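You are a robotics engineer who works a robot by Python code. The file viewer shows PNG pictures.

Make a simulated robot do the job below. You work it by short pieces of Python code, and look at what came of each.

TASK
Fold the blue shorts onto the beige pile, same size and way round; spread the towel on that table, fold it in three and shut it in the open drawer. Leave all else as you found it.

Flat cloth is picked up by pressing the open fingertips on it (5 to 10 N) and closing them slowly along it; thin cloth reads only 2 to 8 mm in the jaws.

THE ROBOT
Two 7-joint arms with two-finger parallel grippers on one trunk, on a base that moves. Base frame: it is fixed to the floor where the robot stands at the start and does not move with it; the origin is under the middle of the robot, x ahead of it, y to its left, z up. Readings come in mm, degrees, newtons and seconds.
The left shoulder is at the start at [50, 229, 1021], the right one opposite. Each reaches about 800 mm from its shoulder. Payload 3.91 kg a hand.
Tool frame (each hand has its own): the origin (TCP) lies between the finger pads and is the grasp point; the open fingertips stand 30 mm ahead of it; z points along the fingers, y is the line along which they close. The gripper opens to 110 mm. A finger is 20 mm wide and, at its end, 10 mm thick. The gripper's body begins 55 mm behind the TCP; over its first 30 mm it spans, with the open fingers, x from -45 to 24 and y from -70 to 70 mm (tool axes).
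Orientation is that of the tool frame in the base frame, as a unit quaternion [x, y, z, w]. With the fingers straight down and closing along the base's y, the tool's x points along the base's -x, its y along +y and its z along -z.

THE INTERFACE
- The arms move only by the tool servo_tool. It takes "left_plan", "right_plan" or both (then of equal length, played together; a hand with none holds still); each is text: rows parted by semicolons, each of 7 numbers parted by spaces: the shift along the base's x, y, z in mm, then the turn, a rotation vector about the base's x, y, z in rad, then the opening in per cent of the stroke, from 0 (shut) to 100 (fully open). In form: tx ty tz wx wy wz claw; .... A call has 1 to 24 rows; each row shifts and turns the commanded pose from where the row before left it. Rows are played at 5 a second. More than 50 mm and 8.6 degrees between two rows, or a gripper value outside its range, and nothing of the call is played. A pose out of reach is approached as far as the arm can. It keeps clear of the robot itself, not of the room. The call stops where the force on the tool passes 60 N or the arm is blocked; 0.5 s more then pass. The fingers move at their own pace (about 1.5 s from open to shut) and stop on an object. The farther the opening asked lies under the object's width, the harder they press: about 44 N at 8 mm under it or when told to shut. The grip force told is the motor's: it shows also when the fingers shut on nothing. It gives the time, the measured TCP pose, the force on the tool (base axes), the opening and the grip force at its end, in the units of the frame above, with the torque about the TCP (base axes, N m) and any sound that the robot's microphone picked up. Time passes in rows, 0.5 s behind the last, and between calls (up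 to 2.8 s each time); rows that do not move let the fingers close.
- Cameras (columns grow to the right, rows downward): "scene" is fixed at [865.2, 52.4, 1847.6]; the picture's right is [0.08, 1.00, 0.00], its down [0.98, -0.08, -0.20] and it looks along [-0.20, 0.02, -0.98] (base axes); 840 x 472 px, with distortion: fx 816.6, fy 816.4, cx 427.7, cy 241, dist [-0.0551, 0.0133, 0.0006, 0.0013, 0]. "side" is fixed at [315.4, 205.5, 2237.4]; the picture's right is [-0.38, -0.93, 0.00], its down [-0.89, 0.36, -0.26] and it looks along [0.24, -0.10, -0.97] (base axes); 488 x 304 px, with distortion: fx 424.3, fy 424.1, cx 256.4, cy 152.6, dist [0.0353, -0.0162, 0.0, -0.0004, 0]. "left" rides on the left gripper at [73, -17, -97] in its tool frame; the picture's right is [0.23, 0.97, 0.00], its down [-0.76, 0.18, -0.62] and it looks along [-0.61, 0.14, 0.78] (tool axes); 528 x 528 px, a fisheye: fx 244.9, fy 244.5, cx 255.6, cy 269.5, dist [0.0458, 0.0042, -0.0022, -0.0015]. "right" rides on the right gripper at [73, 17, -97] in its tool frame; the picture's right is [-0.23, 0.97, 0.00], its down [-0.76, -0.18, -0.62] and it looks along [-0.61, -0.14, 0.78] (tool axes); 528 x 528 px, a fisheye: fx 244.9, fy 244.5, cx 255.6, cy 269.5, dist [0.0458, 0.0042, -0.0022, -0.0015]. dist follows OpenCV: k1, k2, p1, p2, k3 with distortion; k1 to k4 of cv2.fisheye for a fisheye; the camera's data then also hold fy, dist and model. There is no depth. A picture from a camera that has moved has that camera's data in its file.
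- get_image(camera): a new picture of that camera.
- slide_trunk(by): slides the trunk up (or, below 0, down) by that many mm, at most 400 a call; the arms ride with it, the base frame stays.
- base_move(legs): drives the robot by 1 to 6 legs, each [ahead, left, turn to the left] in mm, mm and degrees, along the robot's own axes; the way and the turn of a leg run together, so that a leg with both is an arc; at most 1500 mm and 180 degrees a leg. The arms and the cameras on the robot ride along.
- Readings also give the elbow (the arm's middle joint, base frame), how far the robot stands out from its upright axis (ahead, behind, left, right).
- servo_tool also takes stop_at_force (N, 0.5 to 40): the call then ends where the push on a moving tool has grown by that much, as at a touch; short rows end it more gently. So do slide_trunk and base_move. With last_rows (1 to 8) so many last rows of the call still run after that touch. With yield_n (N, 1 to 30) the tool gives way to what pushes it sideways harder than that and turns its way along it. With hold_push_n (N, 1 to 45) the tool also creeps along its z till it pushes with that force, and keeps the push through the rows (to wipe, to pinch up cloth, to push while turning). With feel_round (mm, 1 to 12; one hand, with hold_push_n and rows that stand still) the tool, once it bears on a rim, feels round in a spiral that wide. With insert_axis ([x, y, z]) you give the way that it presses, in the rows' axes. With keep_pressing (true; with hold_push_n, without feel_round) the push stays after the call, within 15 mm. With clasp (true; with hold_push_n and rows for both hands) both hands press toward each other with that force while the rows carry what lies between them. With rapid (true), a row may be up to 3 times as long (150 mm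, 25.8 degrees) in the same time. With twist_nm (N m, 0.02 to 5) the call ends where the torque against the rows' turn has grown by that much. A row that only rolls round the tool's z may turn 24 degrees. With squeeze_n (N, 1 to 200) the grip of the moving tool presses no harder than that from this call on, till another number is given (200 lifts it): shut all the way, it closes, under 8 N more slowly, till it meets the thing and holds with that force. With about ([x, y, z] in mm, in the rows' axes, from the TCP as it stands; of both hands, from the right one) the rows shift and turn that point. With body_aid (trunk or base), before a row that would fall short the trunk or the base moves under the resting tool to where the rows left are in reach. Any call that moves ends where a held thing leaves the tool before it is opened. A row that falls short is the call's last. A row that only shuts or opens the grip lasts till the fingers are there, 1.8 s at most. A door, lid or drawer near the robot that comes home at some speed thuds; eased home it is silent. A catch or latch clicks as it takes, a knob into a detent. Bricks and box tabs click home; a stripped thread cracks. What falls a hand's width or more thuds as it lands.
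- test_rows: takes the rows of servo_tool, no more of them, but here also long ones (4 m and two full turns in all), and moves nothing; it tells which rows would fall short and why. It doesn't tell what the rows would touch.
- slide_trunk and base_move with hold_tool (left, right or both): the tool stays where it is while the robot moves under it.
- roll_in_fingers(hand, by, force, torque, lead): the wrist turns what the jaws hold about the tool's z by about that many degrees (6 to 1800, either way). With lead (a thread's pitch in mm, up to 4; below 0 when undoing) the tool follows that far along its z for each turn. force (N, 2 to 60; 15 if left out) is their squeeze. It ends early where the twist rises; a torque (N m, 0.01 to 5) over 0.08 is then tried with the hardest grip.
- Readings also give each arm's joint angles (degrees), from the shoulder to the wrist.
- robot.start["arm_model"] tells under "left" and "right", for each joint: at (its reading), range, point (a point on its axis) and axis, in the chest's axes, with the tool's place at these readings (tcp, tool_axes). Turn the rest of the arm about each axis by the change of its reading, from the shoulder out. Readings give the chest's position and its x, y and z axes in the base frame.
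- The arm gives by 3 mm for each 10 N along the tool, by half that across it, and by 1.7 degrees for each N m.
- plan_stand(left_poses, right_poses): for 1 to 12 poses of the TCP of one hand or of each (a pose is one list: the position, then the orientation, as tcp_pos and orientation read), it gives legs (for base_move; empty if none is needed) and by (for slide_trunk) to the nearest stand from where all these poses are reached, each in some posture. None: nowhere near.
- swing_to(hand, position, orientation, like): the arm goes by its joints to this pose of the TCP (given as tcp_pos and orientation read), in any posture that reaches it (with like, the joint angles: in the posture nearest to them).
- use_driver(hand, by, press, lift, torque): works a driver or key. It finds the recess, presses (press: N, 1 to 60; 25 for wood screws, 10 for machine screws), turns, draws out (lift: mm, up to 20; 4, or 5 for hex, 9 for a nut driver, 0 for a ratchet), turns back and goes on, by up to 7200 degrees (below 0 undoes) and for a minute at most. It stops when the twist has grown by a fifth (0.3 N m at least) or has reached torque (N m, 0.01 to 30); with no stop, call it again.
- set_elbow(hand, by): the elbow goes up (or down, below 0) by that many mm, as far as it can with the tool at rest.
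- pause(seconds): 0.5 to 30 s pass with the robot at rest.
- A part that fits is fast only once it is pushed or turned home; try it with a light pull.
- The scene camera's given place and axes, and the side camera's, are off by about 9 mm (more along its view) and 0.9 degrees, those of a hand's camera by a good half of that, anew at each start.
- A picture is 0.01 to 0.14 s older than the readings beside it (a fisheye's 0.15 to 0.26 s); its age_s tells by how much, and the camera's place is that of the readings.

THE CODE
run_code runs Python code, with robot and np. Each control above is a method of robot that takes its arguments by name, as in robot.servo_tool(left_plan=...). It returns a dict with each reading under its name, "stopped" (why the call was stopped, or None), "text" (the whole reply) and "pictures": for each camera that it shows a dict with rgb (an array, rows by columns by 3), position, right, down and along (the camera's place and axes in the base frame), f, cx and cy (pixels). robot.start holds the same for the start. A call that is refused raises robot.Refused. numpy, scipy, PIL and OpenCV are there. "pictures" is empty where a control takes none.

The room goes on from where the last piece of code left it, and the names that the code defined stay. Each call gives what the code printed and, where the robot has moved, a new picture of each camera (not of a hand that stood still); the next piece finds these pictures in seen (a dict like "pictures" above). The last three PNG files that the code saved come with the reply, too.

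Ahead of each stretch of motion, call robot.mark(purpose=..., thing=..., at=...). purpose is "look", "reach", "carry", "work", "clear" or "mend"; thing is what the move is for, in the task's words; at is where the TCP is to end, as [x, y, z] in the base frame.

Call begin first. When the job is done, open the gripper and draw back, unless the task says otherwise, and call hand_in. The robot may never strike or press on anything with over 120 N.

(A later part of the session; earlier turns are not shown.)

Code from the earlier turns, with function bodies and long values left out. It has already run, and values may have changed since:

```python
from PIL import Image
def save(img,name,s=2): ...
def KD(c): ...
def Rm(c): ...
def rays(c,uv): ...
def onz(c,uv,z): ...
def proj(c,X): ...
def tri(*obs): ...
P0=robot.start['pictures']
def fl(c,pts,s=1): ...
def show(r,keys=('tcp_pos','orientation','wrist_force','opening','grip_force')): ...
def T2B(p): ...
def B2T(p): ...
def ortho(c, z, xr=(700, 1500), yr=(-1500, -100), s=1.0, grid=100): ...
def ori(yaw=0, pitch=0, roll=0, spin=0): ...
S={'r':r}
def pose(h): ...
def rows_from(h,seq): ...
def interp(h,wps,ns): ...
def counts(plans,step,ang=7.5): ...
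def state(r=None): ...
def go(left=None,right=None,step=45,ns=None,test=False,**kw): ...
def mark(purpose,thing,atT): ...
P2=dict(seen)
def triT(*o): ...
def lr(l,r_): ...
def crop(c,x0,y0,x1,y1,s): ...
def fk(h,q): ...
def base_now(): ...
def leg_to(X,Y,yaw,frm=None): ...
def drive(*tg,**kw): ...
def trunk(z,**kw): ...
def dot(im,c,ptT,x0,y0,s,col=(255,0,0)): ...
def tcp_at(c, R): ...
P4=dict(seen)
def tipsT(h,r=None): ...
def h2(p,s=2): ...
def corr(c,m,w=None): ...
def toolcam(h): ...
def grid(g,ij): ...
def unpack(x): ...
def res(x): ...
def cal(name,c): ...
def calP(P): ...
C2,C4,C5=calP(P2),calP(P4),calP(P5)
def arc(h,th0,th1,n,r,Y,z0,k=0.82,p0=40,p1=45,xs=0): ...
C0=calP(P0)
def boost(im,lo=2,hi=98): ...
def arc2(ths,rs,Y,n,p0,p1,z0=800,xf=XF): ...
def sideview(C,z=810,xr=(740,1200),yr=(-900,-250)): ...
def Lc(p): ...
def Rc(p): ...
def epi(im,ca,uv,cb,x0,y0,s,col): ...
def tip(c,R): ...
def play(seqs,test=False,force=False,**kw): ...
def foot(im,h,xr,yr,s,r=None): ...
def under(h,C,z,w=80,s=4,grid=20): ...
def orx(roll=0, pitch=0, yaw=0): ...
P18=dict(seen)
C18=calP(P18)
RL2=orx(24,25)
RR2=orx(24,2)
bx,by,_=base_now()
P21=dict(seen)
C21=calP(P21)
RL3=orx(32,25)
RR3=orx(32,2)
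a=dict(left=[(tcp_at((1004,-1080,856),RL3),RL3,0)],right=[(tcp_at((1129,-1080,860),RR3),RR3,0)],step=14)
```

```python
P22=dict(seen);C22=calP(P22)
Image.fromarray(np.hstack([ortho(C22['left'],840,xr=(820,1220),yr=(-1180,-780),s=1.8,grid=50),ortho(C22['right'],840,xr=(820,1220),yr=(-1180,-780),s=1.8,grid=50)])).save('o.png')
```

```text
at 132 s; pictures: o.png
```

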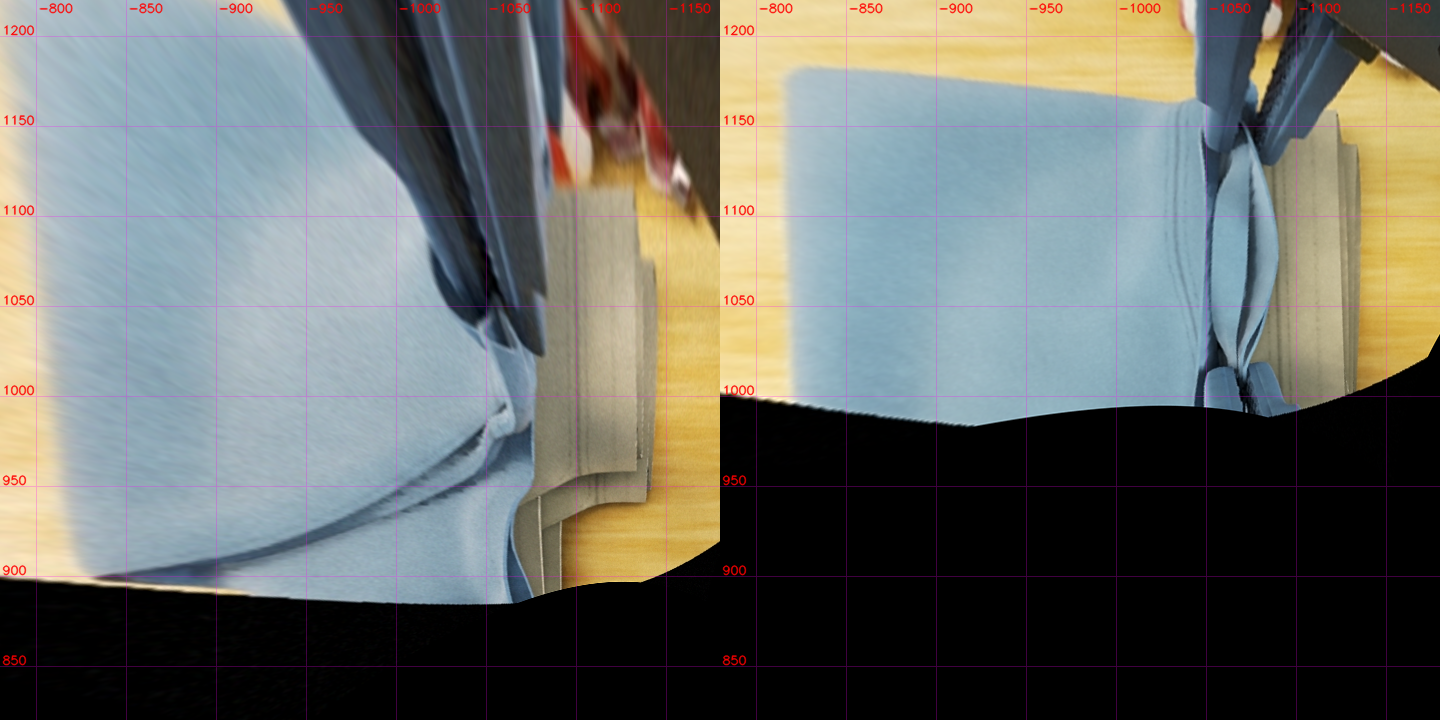

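```python
Image.fromarray(np.hstack([crop(P22['side'],440,0,488,45,12),crop(P0['side'],440,0,488,45,12)])).save('a.png')
for z in (830,840,850,860): print(z,'R',B2T(onz(C22['right'],[(419,178),(416,30)],z)).round().tolist(),'L',B2T(onz(C22['left'],[(492,106),(440,185)],z)).round().tolist())
Image.fromarray(np.hstack([ortho(C22['side'],835,xr=(820,1020),yr=(-950,-750),s=3,grid=20),ortho(C0['side'],815,xr=(820,1020),yr=(-950,-750),s=3,grid=20)])).save('o.png')
```

```text
830 R [[1190.0, -791.0, 830.0], [994.0, -797.0, 830.0]] L [[899.0, -796.0, 830.0], [1065.0, -694.0, 830.0]]
840 R [[1181.0, -814.0, 840.0], [998.0, -820.0, 840.0]] L [[898.0, -836.0, 840.0], [1045.0, -745.0, 840.0]]
850 R [[1171.0, -837.0, 850.0], [1002.0, -843.0, 850.0]] L [[897.0, -876.0, 850.0], [1025.0, -796.0, 850.0]]
860 R [[1162.0, -861.0, 860.0], [1006.0, -865.0, 860.0]] L [[896.0, -915.0, 860.0], [1005.0, -848.0, 860.0]]
at 132 s; pictures: a.png, o.png
```

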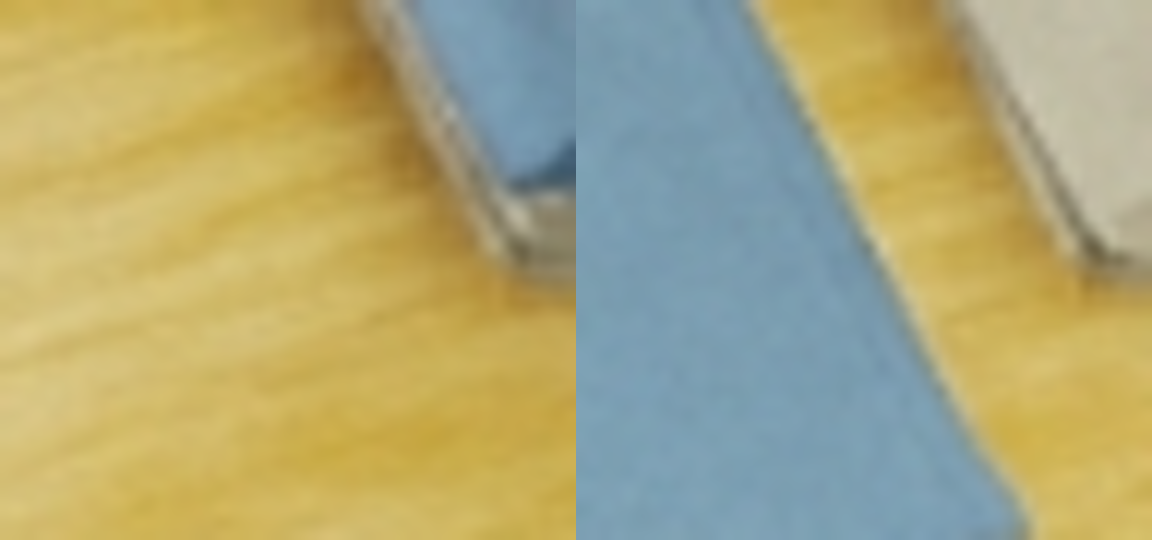

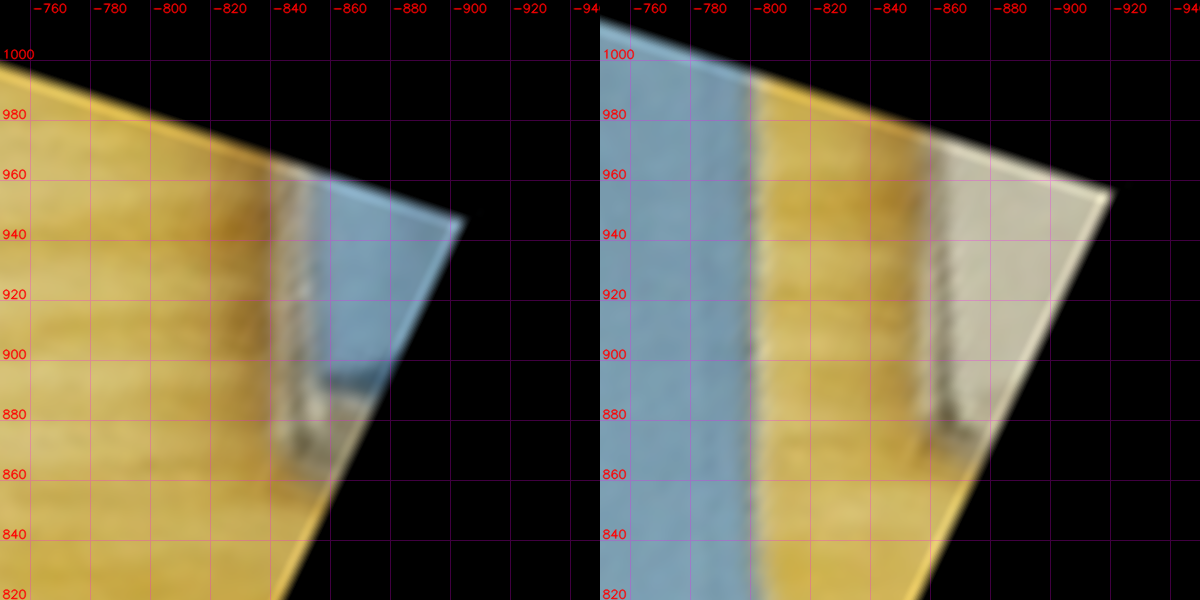

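```python
mark('clear','blue shorts',(1130,-1160,940))
RL4=orx(17,25);RR4=orx(17,2);RL5=orx(0,25);RR5=orx(0,12)
r=go(left=[(tcp_at((1003,-1092,851),RL3),RL3,0),(tcp_at((1003,-1093,852),RL3),RL3,19),(tcp_at((1003,-1093,852),RL3),RL3,19),(tcp_at((1003,-1145,850),RL4),RL4,19),(tcp_at((985,-1150,930),RL5),RL5,40)],
     right=[(tcp_at((1129,-1092,855),RR3),RR3,0),(tcp_at((1129,-1093,856),RR3),RR3,21),(tcp_at((1129,-1093,856),RR3),RR3,21),(tcp_at((1129,-1145,854),RR4),RR4,21),(tcp_at((1150,-1160,945),RR5),RR5,40)],ns=[2,3,1,6,5])
```

```text
stopped: None t 136.5 base [  533.7 -1027.4] -3.8 chest z 1054.0
 left: T[  983.  -1149.9   961.7] z-axis[ 42.  -0. -91.] y-axis[  0. 100.  -0.] F[0.3 0.3 0.4] open 44.2 grip 0.1 q[107.  -6. -93.  84.  82. -87.  90.] elbow[ 879. -850. 1143.]
 right: T[ 1153.2 -1162.    976.1] z-axis[ 21.  -0. -98.] y-axis[  0. 100.  -0.] F[-0.   0.6  0. ] open 44.2 grip 0.1 q[ 107.   19. -102.   60.  -80.   84. -140.] elbow[  872. -1338.  1140.]
  ["left joints allow a turn about the tool's z of: [260.0, -80.0]", "right joints allow a turn about the tool's z of: [320.0, -30.0]"]
at 136 s; pictures: scene, right, left, side
```

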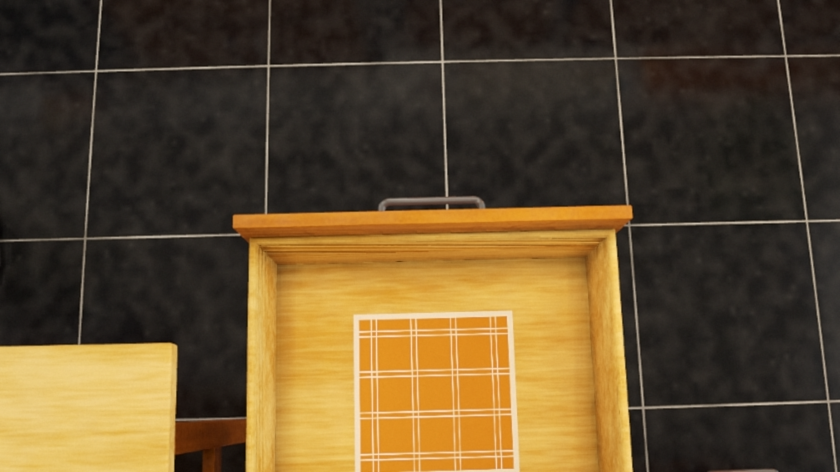

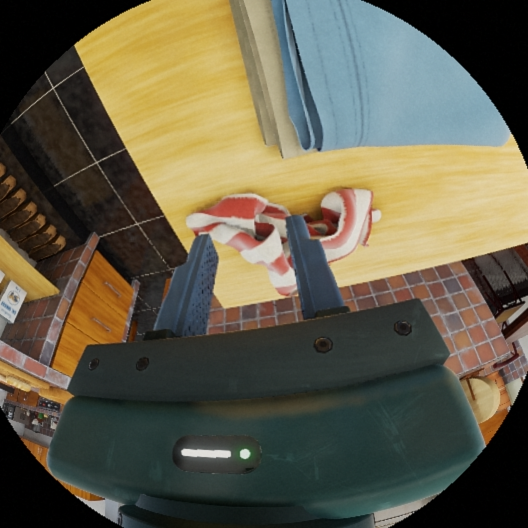

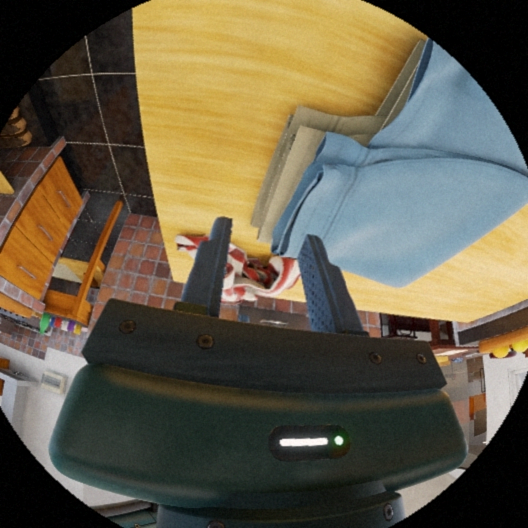

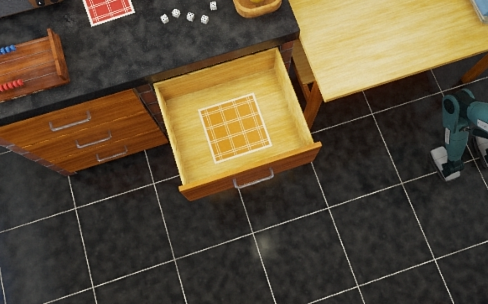

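```python
P23=dict(seen);C23=calP(P23)
mark('reach','towel',(1290,-1150,990))
Ra=ori(0,12);Rb=ori(0,30)
r=go(left=[((960,-940,1060),Ra,55)],right=[((1255,-1150,985),Rb,80)])
```

```text
stopped: None t 138.1 base [  533.7 -1027.4] -3.8 chest z 1052.6
 left: T[ 959.  -939.2 1060.4] z-axis[ 21.  -0. -98.] y-axis[ -0. 100.  -0.] F[0.1 0.4 0.2] open 60.3 grip 0.0 q[ 113.   30.  -82.  103.  103. -101.   75.] elbow[ 840. -660. 1165.]
 right: T[ 1255.3 -1149.8   985.2] z-axis[ 49.   0. -87.] y-axis[ -0. 100.   0.] F[-0.4  0.3  0.3] open 87.6 grip 0.0 q[ 103.    6. -102.   34.  -88.   69. -151.] elbow[  887. -1271.  1118.]
  ["left joints allow a turn about the tool's z of: [240.0, -100.0]", "right joints allow a turn about the tool's z of: [320.0, -20.0]"]
at 138 s; pictures: scene, right, left, side
```

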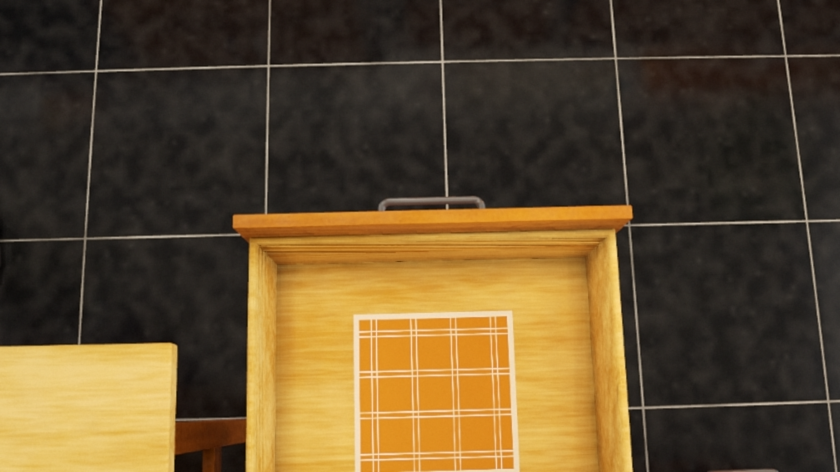

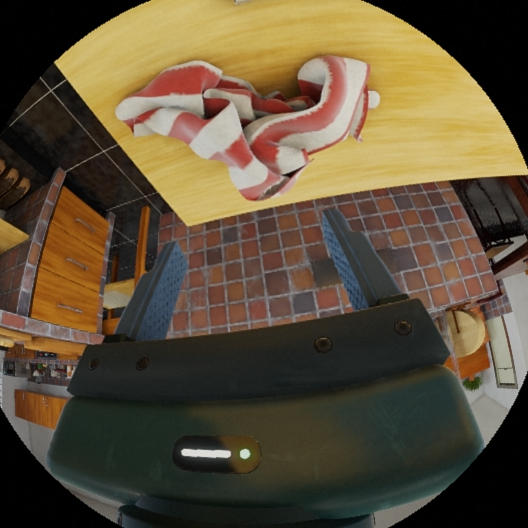

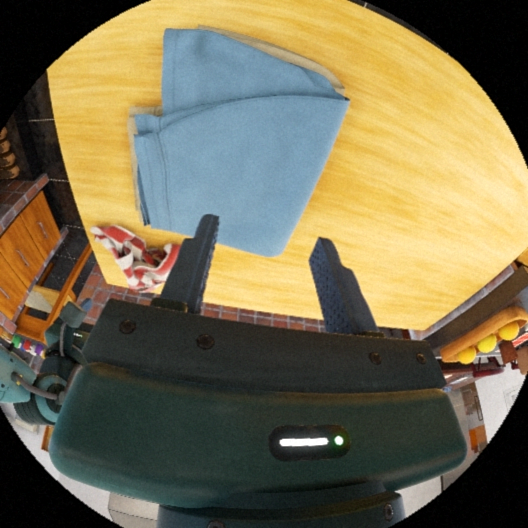

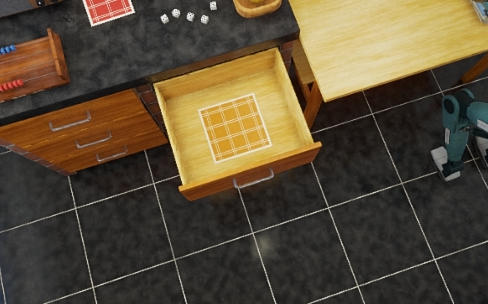

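```python
P24=dict(seen);C24=calP(P24)
Image.fromarray(np.hstack([ortho(C24['left'],838,xr=(820,1220),yr=(-1180,-800),s=1.8,grid=50),ortho(C2['right'],820,xr=(820,1220),yr=(-1180,-800),s=1.8,grid=50)])).save('o.png')
Image.fromarray(crop(P24['right'],110,50,440,240,4)).save('a.png')
Image.fromarray(crop(P23['right'],170,170,400,310,6)).save('b.png')
```

```text
at 138 s; pictures: o.png, a.png, b.png
```

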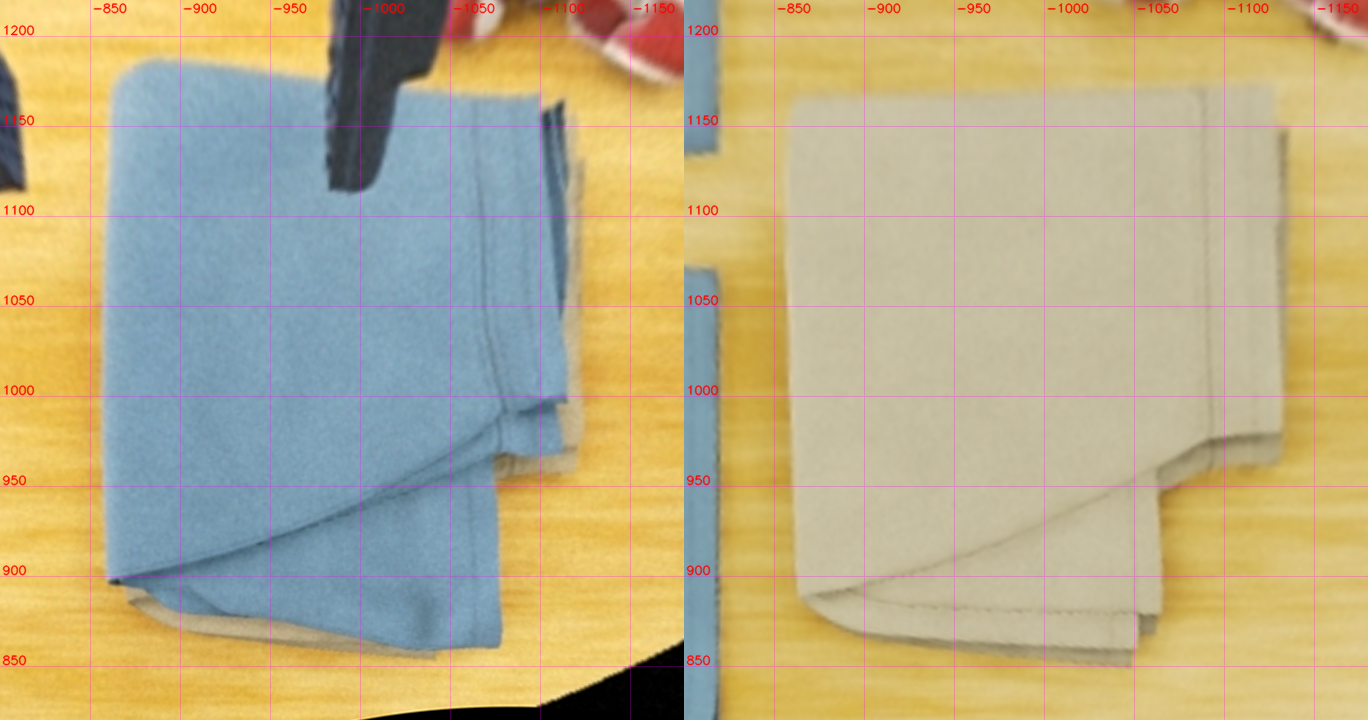

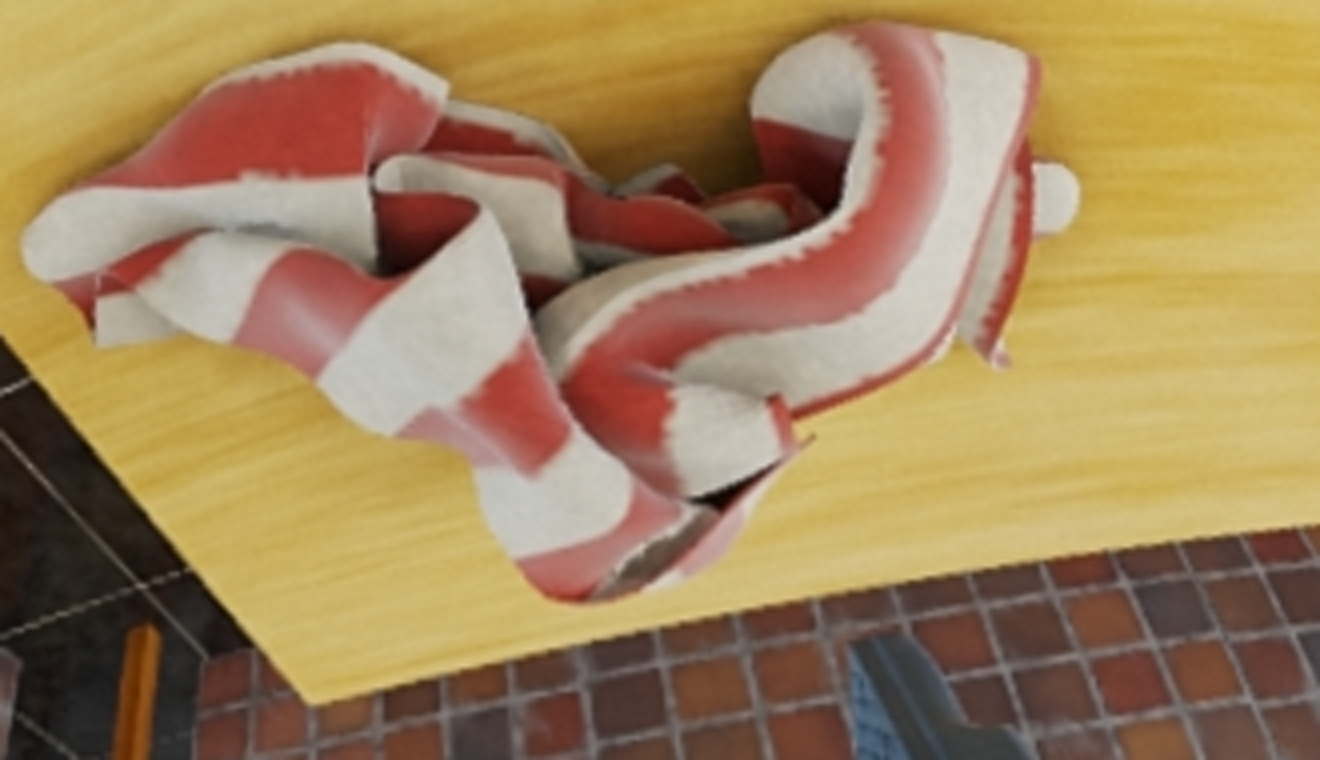

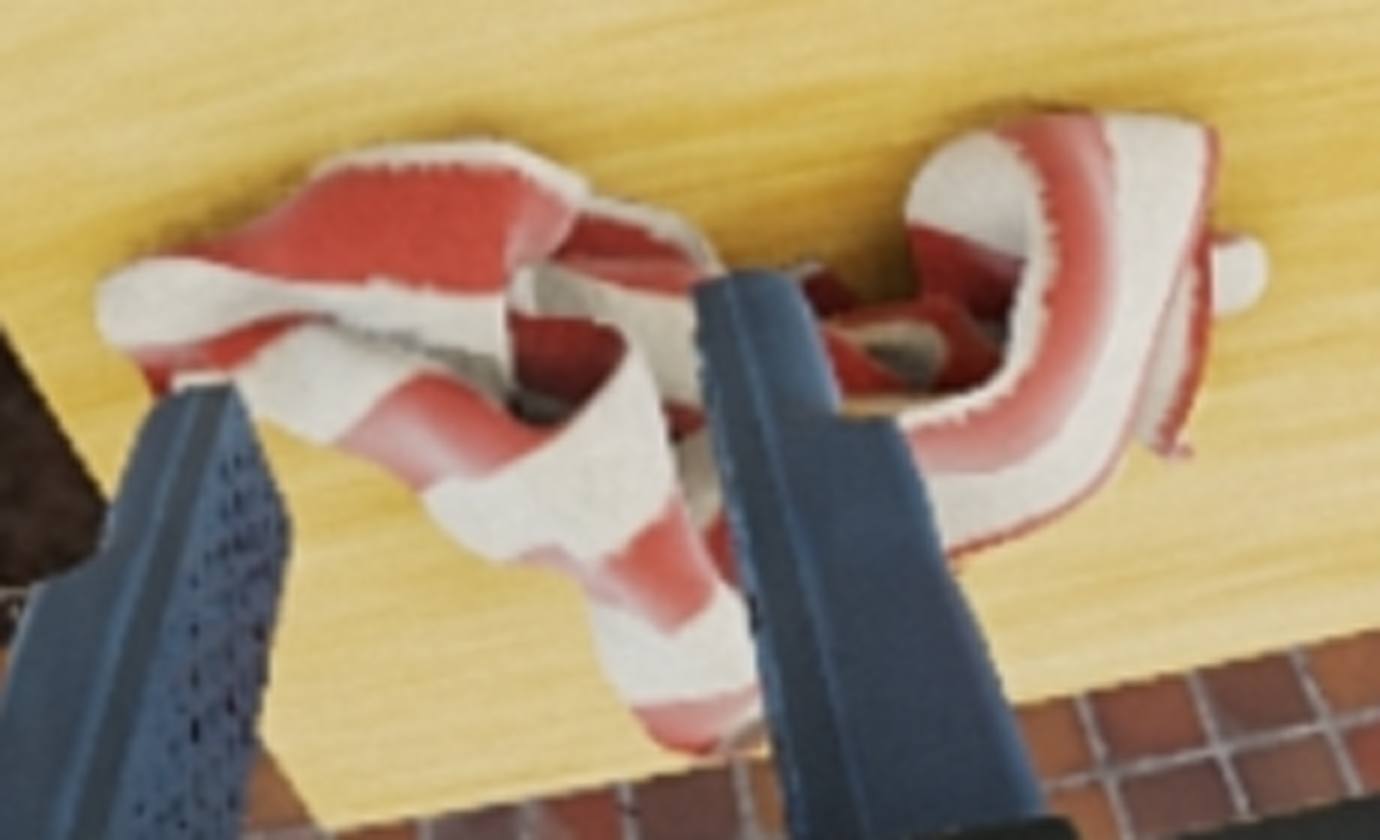

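```python
Image.fromarray(np.vstack([np.hstack([crop(P24['right'],105,85,185,155,9),crop(P24['left'],80,210,150,280,9)]),np.hstack([crop(P23['left'],165,220,245,290,9),crop(P2['right'],170,200,240,270,9)])])).save('a.png')
Image.fromarray(ortho(C24['right'],805,xr=(1160,1470),yr=(-1320,-960),s=3,grid=20)).save('o.png')
for z in (798,810,825): print(z,B2T(onz(C24['right'],[(134.2,136.2),(134.2,123),(156,133),(360,141),(313,159)],z)).round().tolist())
```

```text
798 [[1273.0, -1262.0, 798.0], [1258.0, -1253.0, 798.0], [1279.0, -1238.0, 798.0], [1356.0, -1011.0, 798.0], [1375.0, -1072.0, 798.0]]
810 [[1266.0, -1256.0, 810.0], [1252.0, -1247.0, 810.0], [1272.0, -1233.0, 810.0], [1345.0, -1017.0, 810.0], [1363.0, -1075.0, 810.0]]
825 [[1258.0, -1247.0, 825.0], [1245.0, -1239.0, 825.0], [1264.0, -1226.0, 825.0], [1331.0, -1025.0, 825.0], [1349.0, -1079.0, 825.0]]
at 138 s; pictures: a.png, o.png
```

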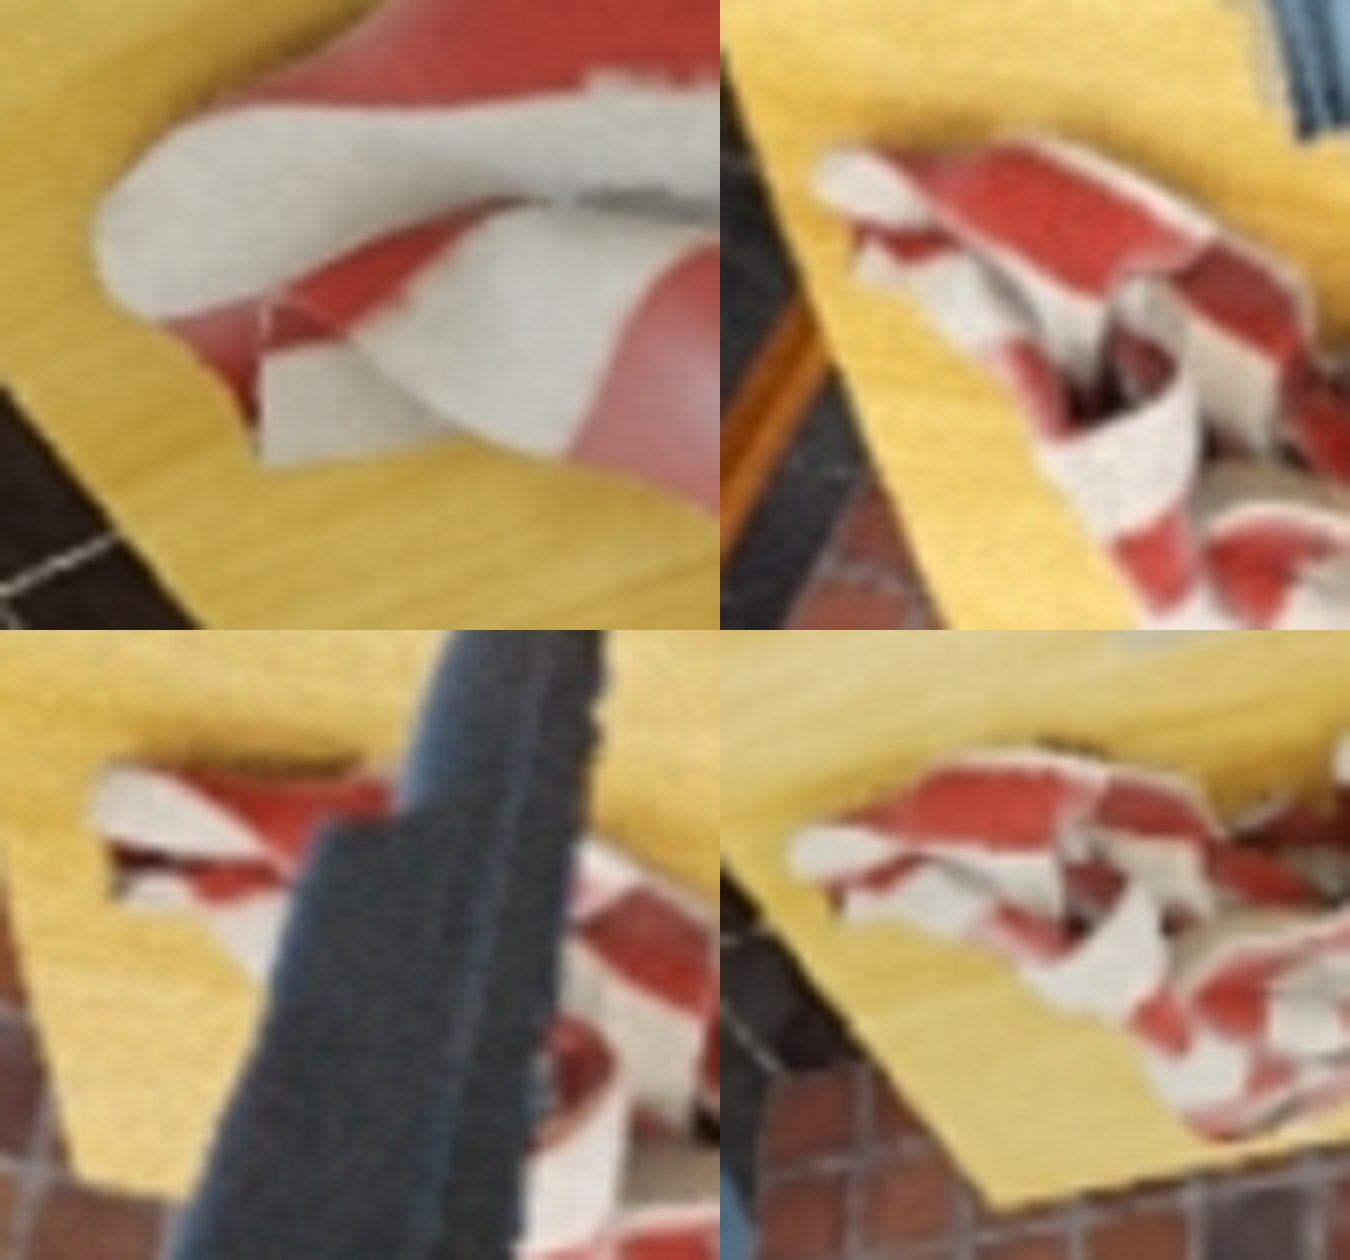

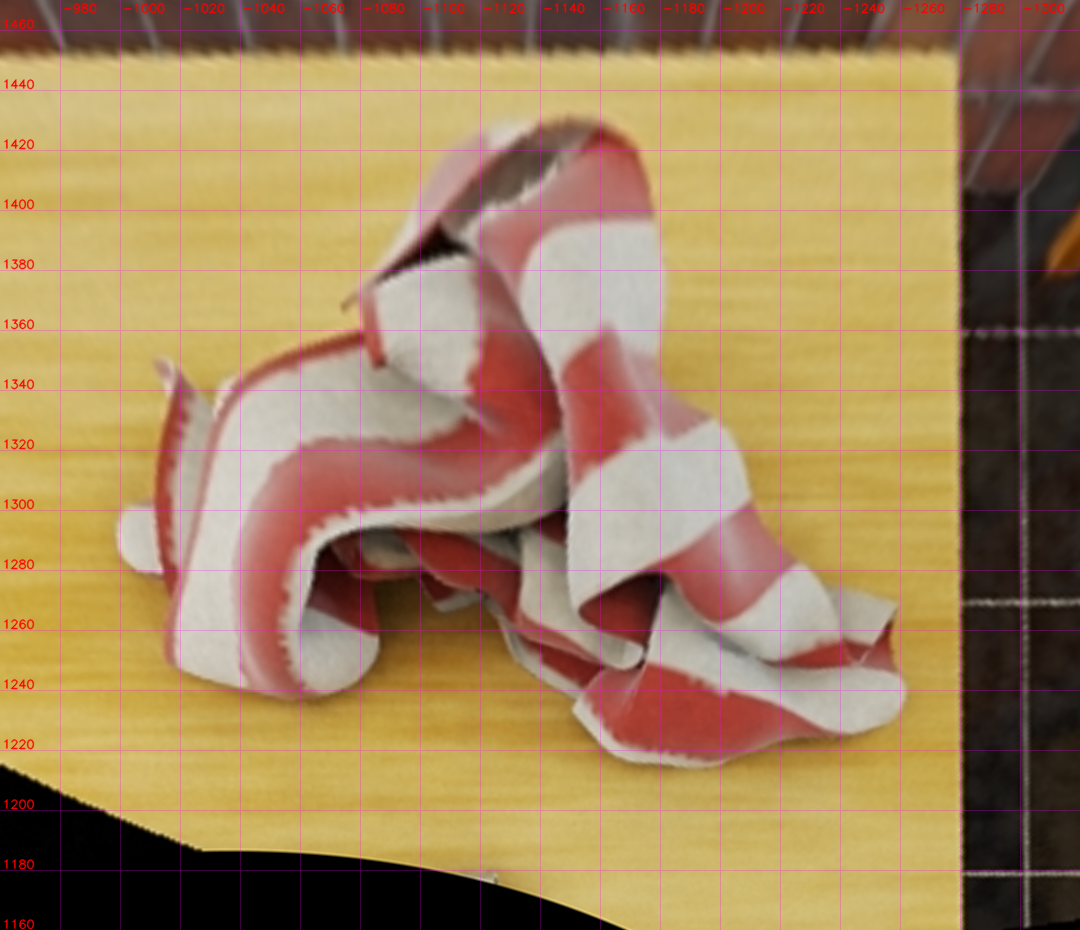

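```python
print('C2',triT((C23['right'],h2((1190,453),6)+[170,170]),(C24['right'],h2((1010,365),4)+[110,50])))
print('C2b',triT((C23['right'],h2((1160,455),6)+[170,170]),(C24['right'],h2((992,360),4)+[110,50])))
print('white nub',triT((C23['right'],h2((1268,270),6)+[170,170]),(C24['right'],h2((1080,195),4)+[110,50])))
print('near-left top',triT((C23['right'],h2((1213,127),6)+[170,170]),(C24['right'],h2((1038,58),4)+[110,50])))
Image.fromarray(np.vstack([np.hstack([crop(P24['right'],290,80,390,180,7),crop(P21['left'],110,230,210,330,7)]),np.hstack([crop(P4['right'],0,125,100,225,7),crop(P18['right'],0,295,100,395,7)])])).save('a.png')
```

```text
C2 (array([ 1359.7, -1006.7,   792.7]), [1.6, 1.6])
C2b (array([ 1346. , -1020.1,   804.1]), [2.5, 2.5])
white nub (array([1294.6, -995.5,  796.9]), [1.3, 1.3])
near-left top (array([ 1255.2, -1010.7,   790.6]), [2.1, 2.1])
at 138 s; pictures: a.png
```

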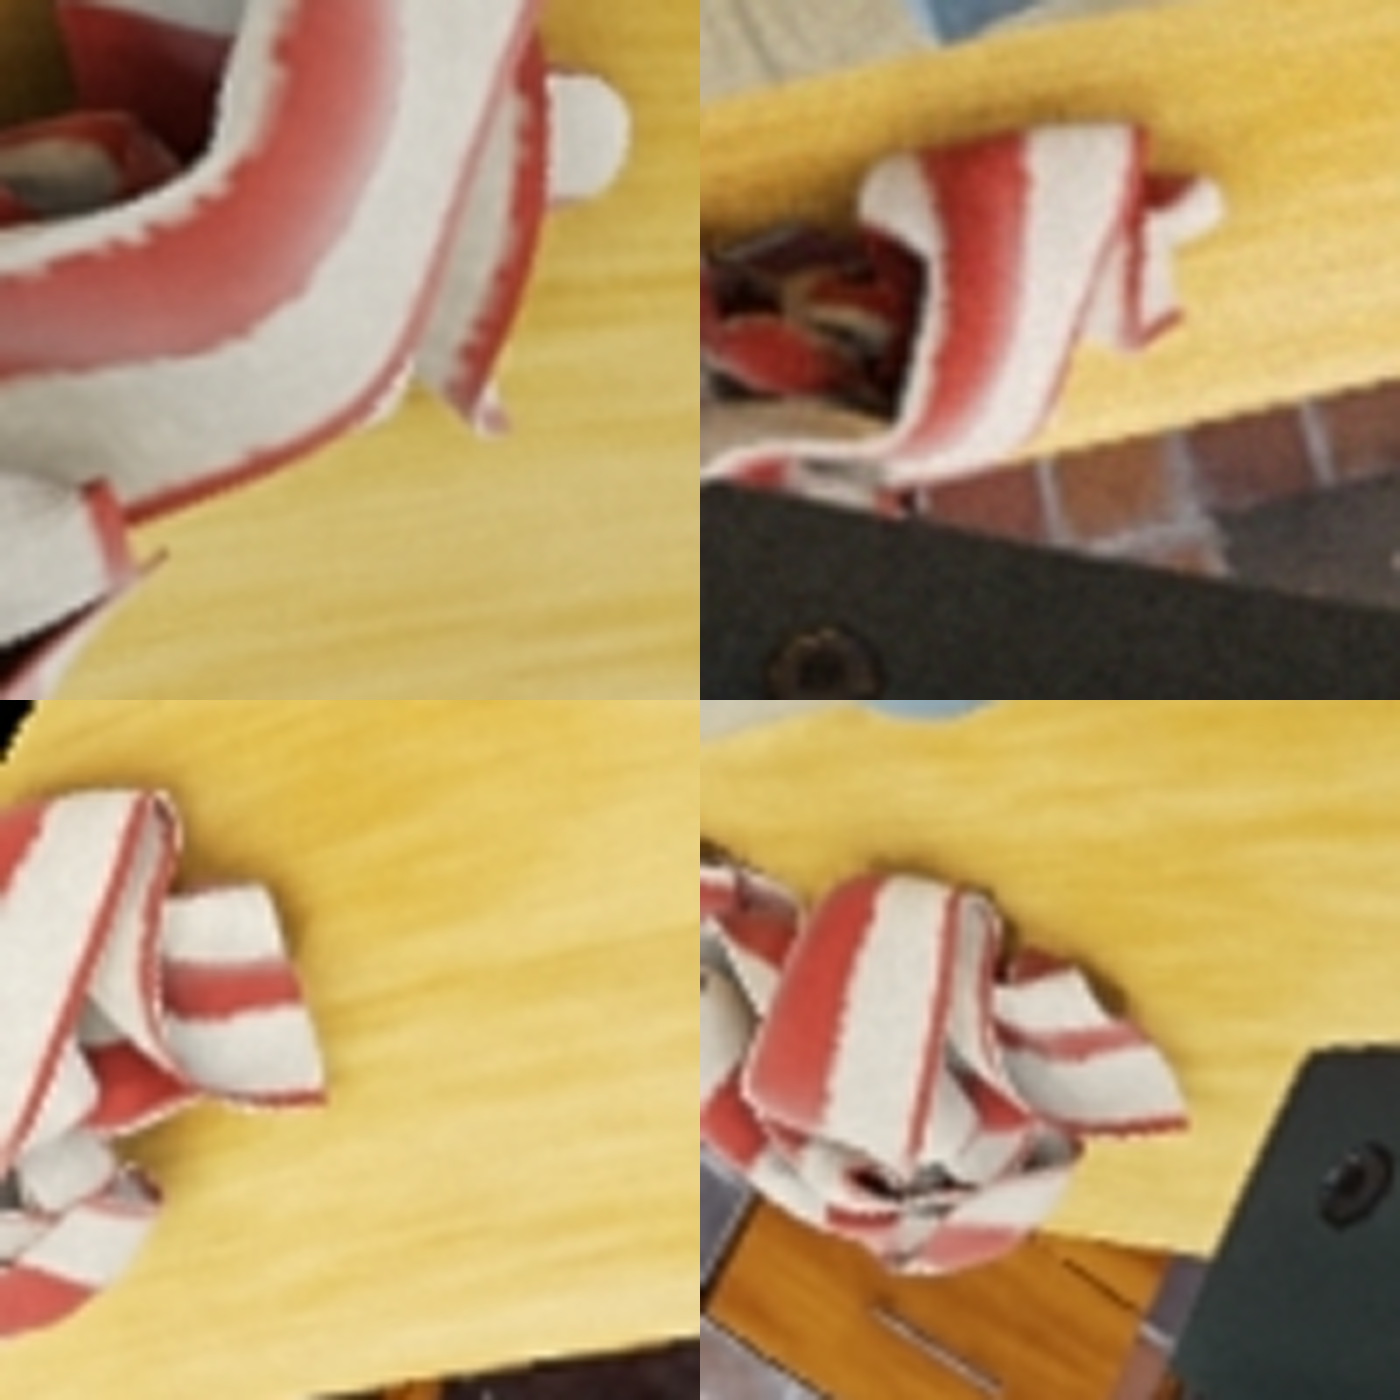

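```python
def v4(a,b,c,d):
    o=[]
    if a: o.append((C24['right'],h2(a,7)+[290,80]))
    if b: o.append((C21['left'],h2((b[0]-700,b[1]),7)+[110,230]))
    if c: o.append((C4['right'],h2((c[0],c[1]-700),7)+[0,125]))
    if d: o.append((C18['right'],h2((d[0]-700,d[1]-700),7)+[0,295]))
    return triT(*o)
print('tip',v4((507,430),(1183,318),(325,1102),(1187,1125)))
print('ridge',v4((475,420),(1140,345),(195,1097),(1080,1140)))
print('flap stripe1',v4(None,None,(302,1005),(1140,1040)),v4(None,None,(290,962),(1112,1015)))
print('flap near',v4((625,110),(1215,190),(265,885),(1073,965)))
print('loop top',v4(None,(1140,128),(150,793),(962,893)))
print('edge mid',v4(None,None,(155,960),(985,1040)))
```

```text
tip (array([ 1338.9, -1018.7,   810.8]), [4.8, 3.2, 1.1, 1.0])
ridge (array([ 1316.6, -1033.8,   829.5]), [6.2, 5.7, 4.6, 1.9])
flap stripe1 (array([ 1313.3, -1018.7,   799.3]), [1.1, 1.1]) (array([ 1298.4, -1012. ,   801.9]), [1.5, 1.5])
flap near (array([ 1278.4, -1004.6,   804.1]), [7.3, 2.4, 2.1, 3.8])
loop top (array([ 1244.3, -1022.4,   801.9]), [0.8, 0.7, 1.1])
edge mid (array([ 1274.5, -1024.8,   827.4]), [0.5, 0.5])
at 138 s; pictures: none, as the robot has not moved
```

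```python
mark('reach','towel',(1325,-1012,830))
drive((575,-795,0))
P25=dict(S['r']['pictures'])
Rt=orx(-4,38)
r=go(right=[(tcp_at((1322,-1005,860),Rt),Rt,32)])
```

```text
[[41.5, 232.3, -0.1]]
stopped: None t 140.9 base [ 576.4 -796.7] -4.1 chest z 1052.7
 left: T[1001.4 -709.5 1060.2] z-axis[ 21.  -0. -98.] y-axis[ -0. 100.  -0.] F[0.3 0.5 0.2] open 60.3 grip 0.1 q[ 113.   30.  -82.  103.  103. -101.   75.] elbow[ 882. -431. 1165.]
 right: T[1297.5 -920.2  985. ] z-axis[ 50.   0. -87.] y-axis[ -0. 100.   0.] F[-0.2  0.1  0.4] open 87.6 grip 0.0 q[ 103.    6. -102.   34.  -88.   69. -151.] elbow[  930. -1040.  1118.]
stopped: None t 142.0 base [ 576.5 -796.5] -4.1 chest z 1052.7
 left: T[1001.4 -709.1 1060.3] z-axis[ 21.  -0. -98.] y-axis[ -0. 100.  -0.] F[0.3 0.4 0.3] open 60.3 grip 0.0 q[ 113.   30.  -82.  103.  103. -101.   75.] elbow[ 882. -431. 1165.]
 right: T[ 1311.  -1002.5   889.2] z-axis[ 62.  -6. -78.] y-axis[  0. 100.  -7.] F[-0.5  0.3  0.2] open 35.4 grip 0.1 q[  96.   20. -109.   51. -101.   51. -142.] elbow[  923. -1116.  1079.]
  ["right joints allow a turn about the tool's z of: [320.0, -30.0]"]
at 142 s; pictures: scene, right, left, side
```

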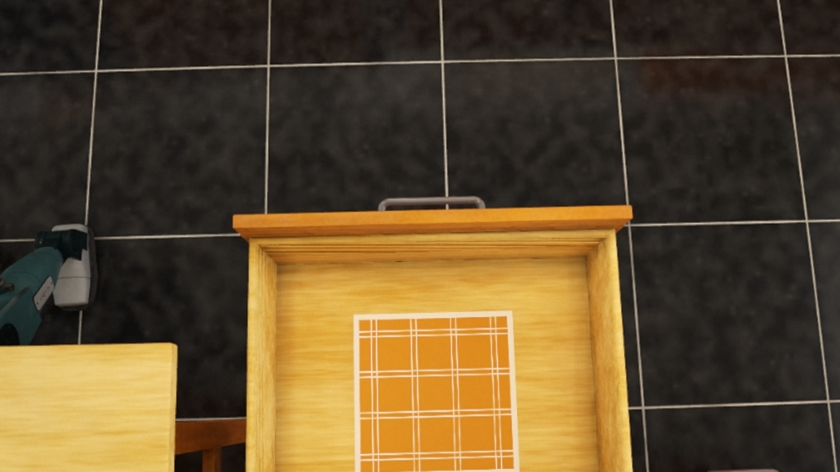

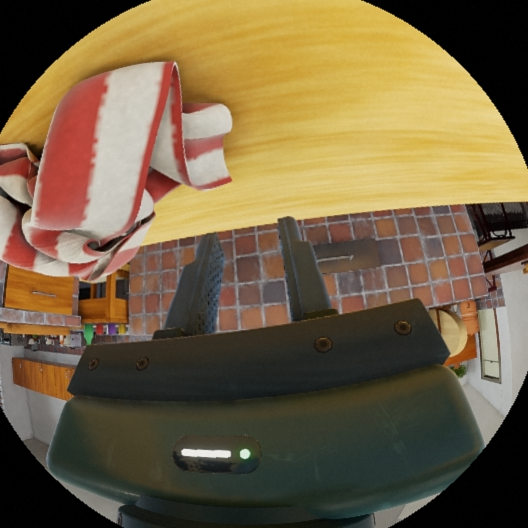

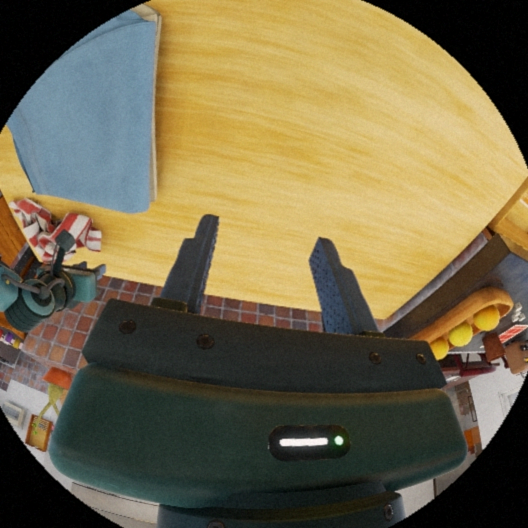

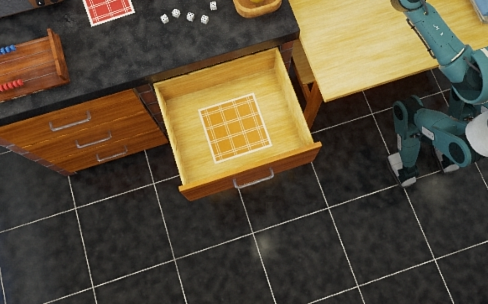

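```python
P26=dict(seen);C26=calP(P26)
Image.fromarray(crop(P26['right'],110,50,270,230,6)).save('a.png')
o4=(C4['right'],h2((325,402),7)+[0,125]);o18=(C18['right'],h2((487,425),7)+[0,295]);o24=(C24['right'],h2((507,430),7)+[290,80])
t=(C26['right'],(231,179.5))
print(triT(t,o4),triT(t,o18),triT(t,o24),triT(t,(C26['left'],(101,250))))
for z in (798,805,812,820): print(z,B2T(onz(C26['right'],[(231,179.5),(200,189),(184,183),(223,148),(185,140),(232,118)],z)).round().tolist())
```

```text
(array([ 1335.5, -1015.2,   815.7]), [1.1, 1.1]) (array([ 1338.7, -1016.9,   812.1]), [2.0, 2.0]) (array([ 1340.9, -1016.7,   813.8]), [0.7, 0.7]) (array([ 1332.3, -1014.9,   815.6]), [2.9, 2.9])
798 [[1362.0, -1022.0, 798.0], [1367.0, -1052.0, 798.0], [1353.0, -1061.0, 798.0], [1323.0, -1017.0, 798.0], [1307.0, -1038.0, 798.0], [1298.0, -1004.0, 798.0]]
805 [[1352.0, -1020.0, 805.0], [1357.0, -1048.0, 805.0], [1344.0, -1056.0, 805.0], [1315.0, -1015.0, 805.0], [1300.0, -1035.0, 805.0], [1292.0, -1003.0, 805.0]]
812 [[1342.0, -1017.0, 812.0], [1347.0, -1043.0, 812.0], [1335.0, -1051.0, 812.0], [1308.0, -1013.0, 812.0], [1293.0, -1032.0, 812.0], [1286.0, -1001.0, 812.0]]
820 [[1331.0, -1015.0, 820.0], [1335.0, -1038.0, 820.0], [1324.0, -1046.0, 820.0], [1299.0, -1010.0, 820.0], [1286.0, -1028.0, 820.0], [1279.0, -1000.0, 820.0]]
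at 142 s; pictures: a.png
```

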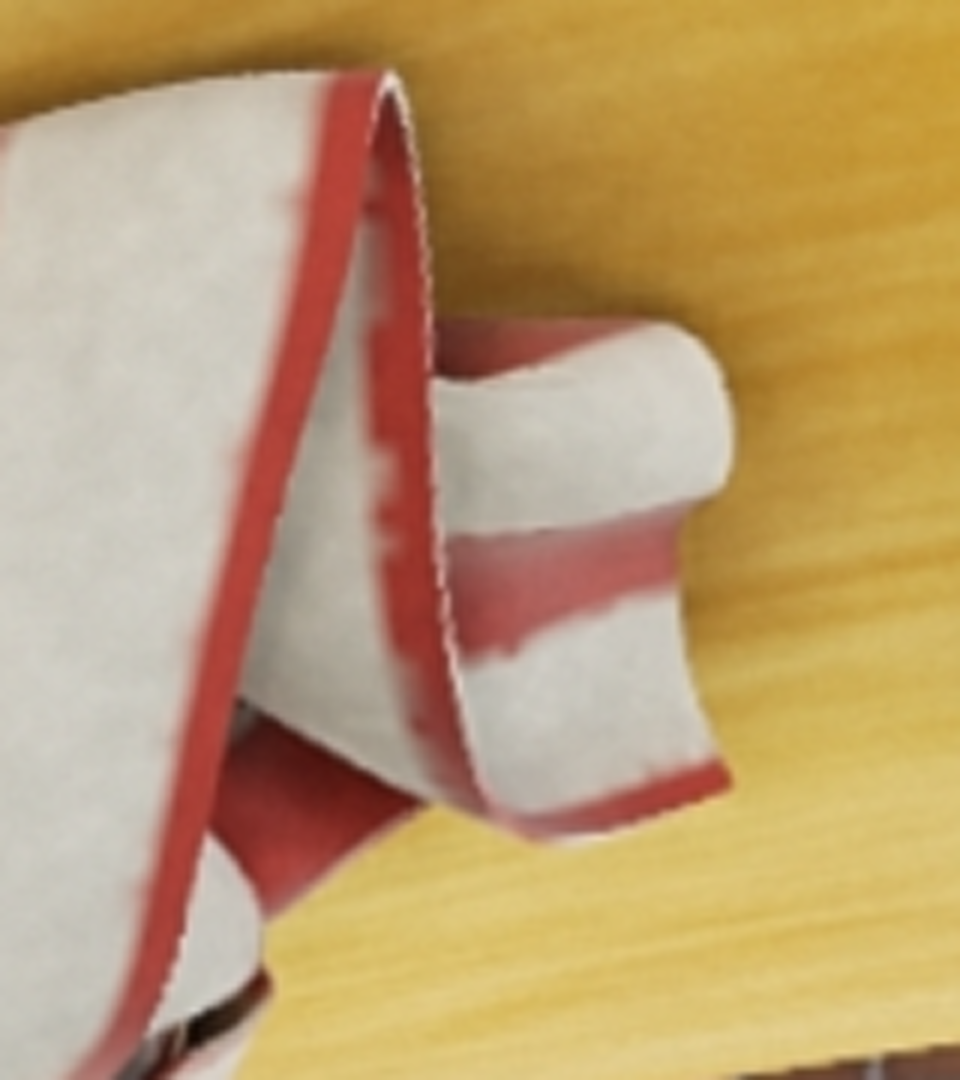

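```python
go(right=[(tcp_at((1328,-1018,832),Rt),Rt,31),(tcp_at((1329,-1020,806),Rt),Rt,31)],step=11)
P27=dict(S['r']['pictures'])
pr,Rr=pose('right')
r=go(right=[(None,None,31),(pr+[0,-12,0],None,0),(None,None,0)],ns=[5,8,4],hold_push_n=6)
print(tipsT('right')[[0,3]])
Image.fromarray(np.hstack([crop(P27['right'],130,100,330,300,4),crop(r['pictures']['right'],130,100,330,300,4)])).save('a.png')
```

```text
stopped: None t 143.6 base [ 576.5 -796.5] -4.1 chest z 1052.7
 left: T[1001.4 -709.4 1060.3] z-axis[ 21.   0. -98.] y-axis[ -0. 100.   0.] F[0.3 0.4 0.3] open 60.3 grip 0.0 q[ 113.   30.  -82.  103.  103. -101.   75.] elbow[ 882. -431. 1165.]
 right: T[ 1319.3 -1017.8   835.9] z-axis[ 61.  -6. -79.] y-axis[  0. 100.  -7.] F[-0.1 -0.1  0.4] open 35.4 grip 0.2 q[  90.   18. -109.   44. -101.   46. -145.] elbow[  926. -1107.  1047.]
  ["right joints allow a turn about the tool's z of: [320.0, -20.0]"]
stopped: None t 147.1 base [ 576.4 -796.5] -4.1 chest z 1052.6
 left: T[1000.8 -709.3 1060.4] z-axis[ 21.  -0. -98.] y-axis[ -0. 100.  -0.] F[0.3 0.4 0.1] open 60.3 grip 0.0 q[ 113.   30.  -82.  103.  103. -101.   75.] elbow[ 882. -431. 1165.]
 right: T[ 1322.6 -1029.3   833. ] z-axis[ 62.  -5. -79.] y-axis[ -0. 100.  -6.] F[-3.5  3.1  5.2] open 2.1 grip 5.4 q[  89.   19. -108.   42.  -99.   44. -148.] elbow[  926. -1110.  1042.]
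  ["right joints allow a turn about the tool's z of: [320.0, -20.0]"]
[[ 1333.2 -1032.3   803.3]
 [ 1333.1 -1030.2   803.2]]
Traceback (most recent call last):
  File "code72", line 7, in <module>
    Image.fromarray(np.hstack([crop(P27['right'],130,100,330,300,4),crop(r['pictures']['right'],130,100,330,300,4)])).save('a.png')
                                    ~~~^^^^^^^^^
KeyError: 'right'
at 147 s; pictures: scene, right, side
```

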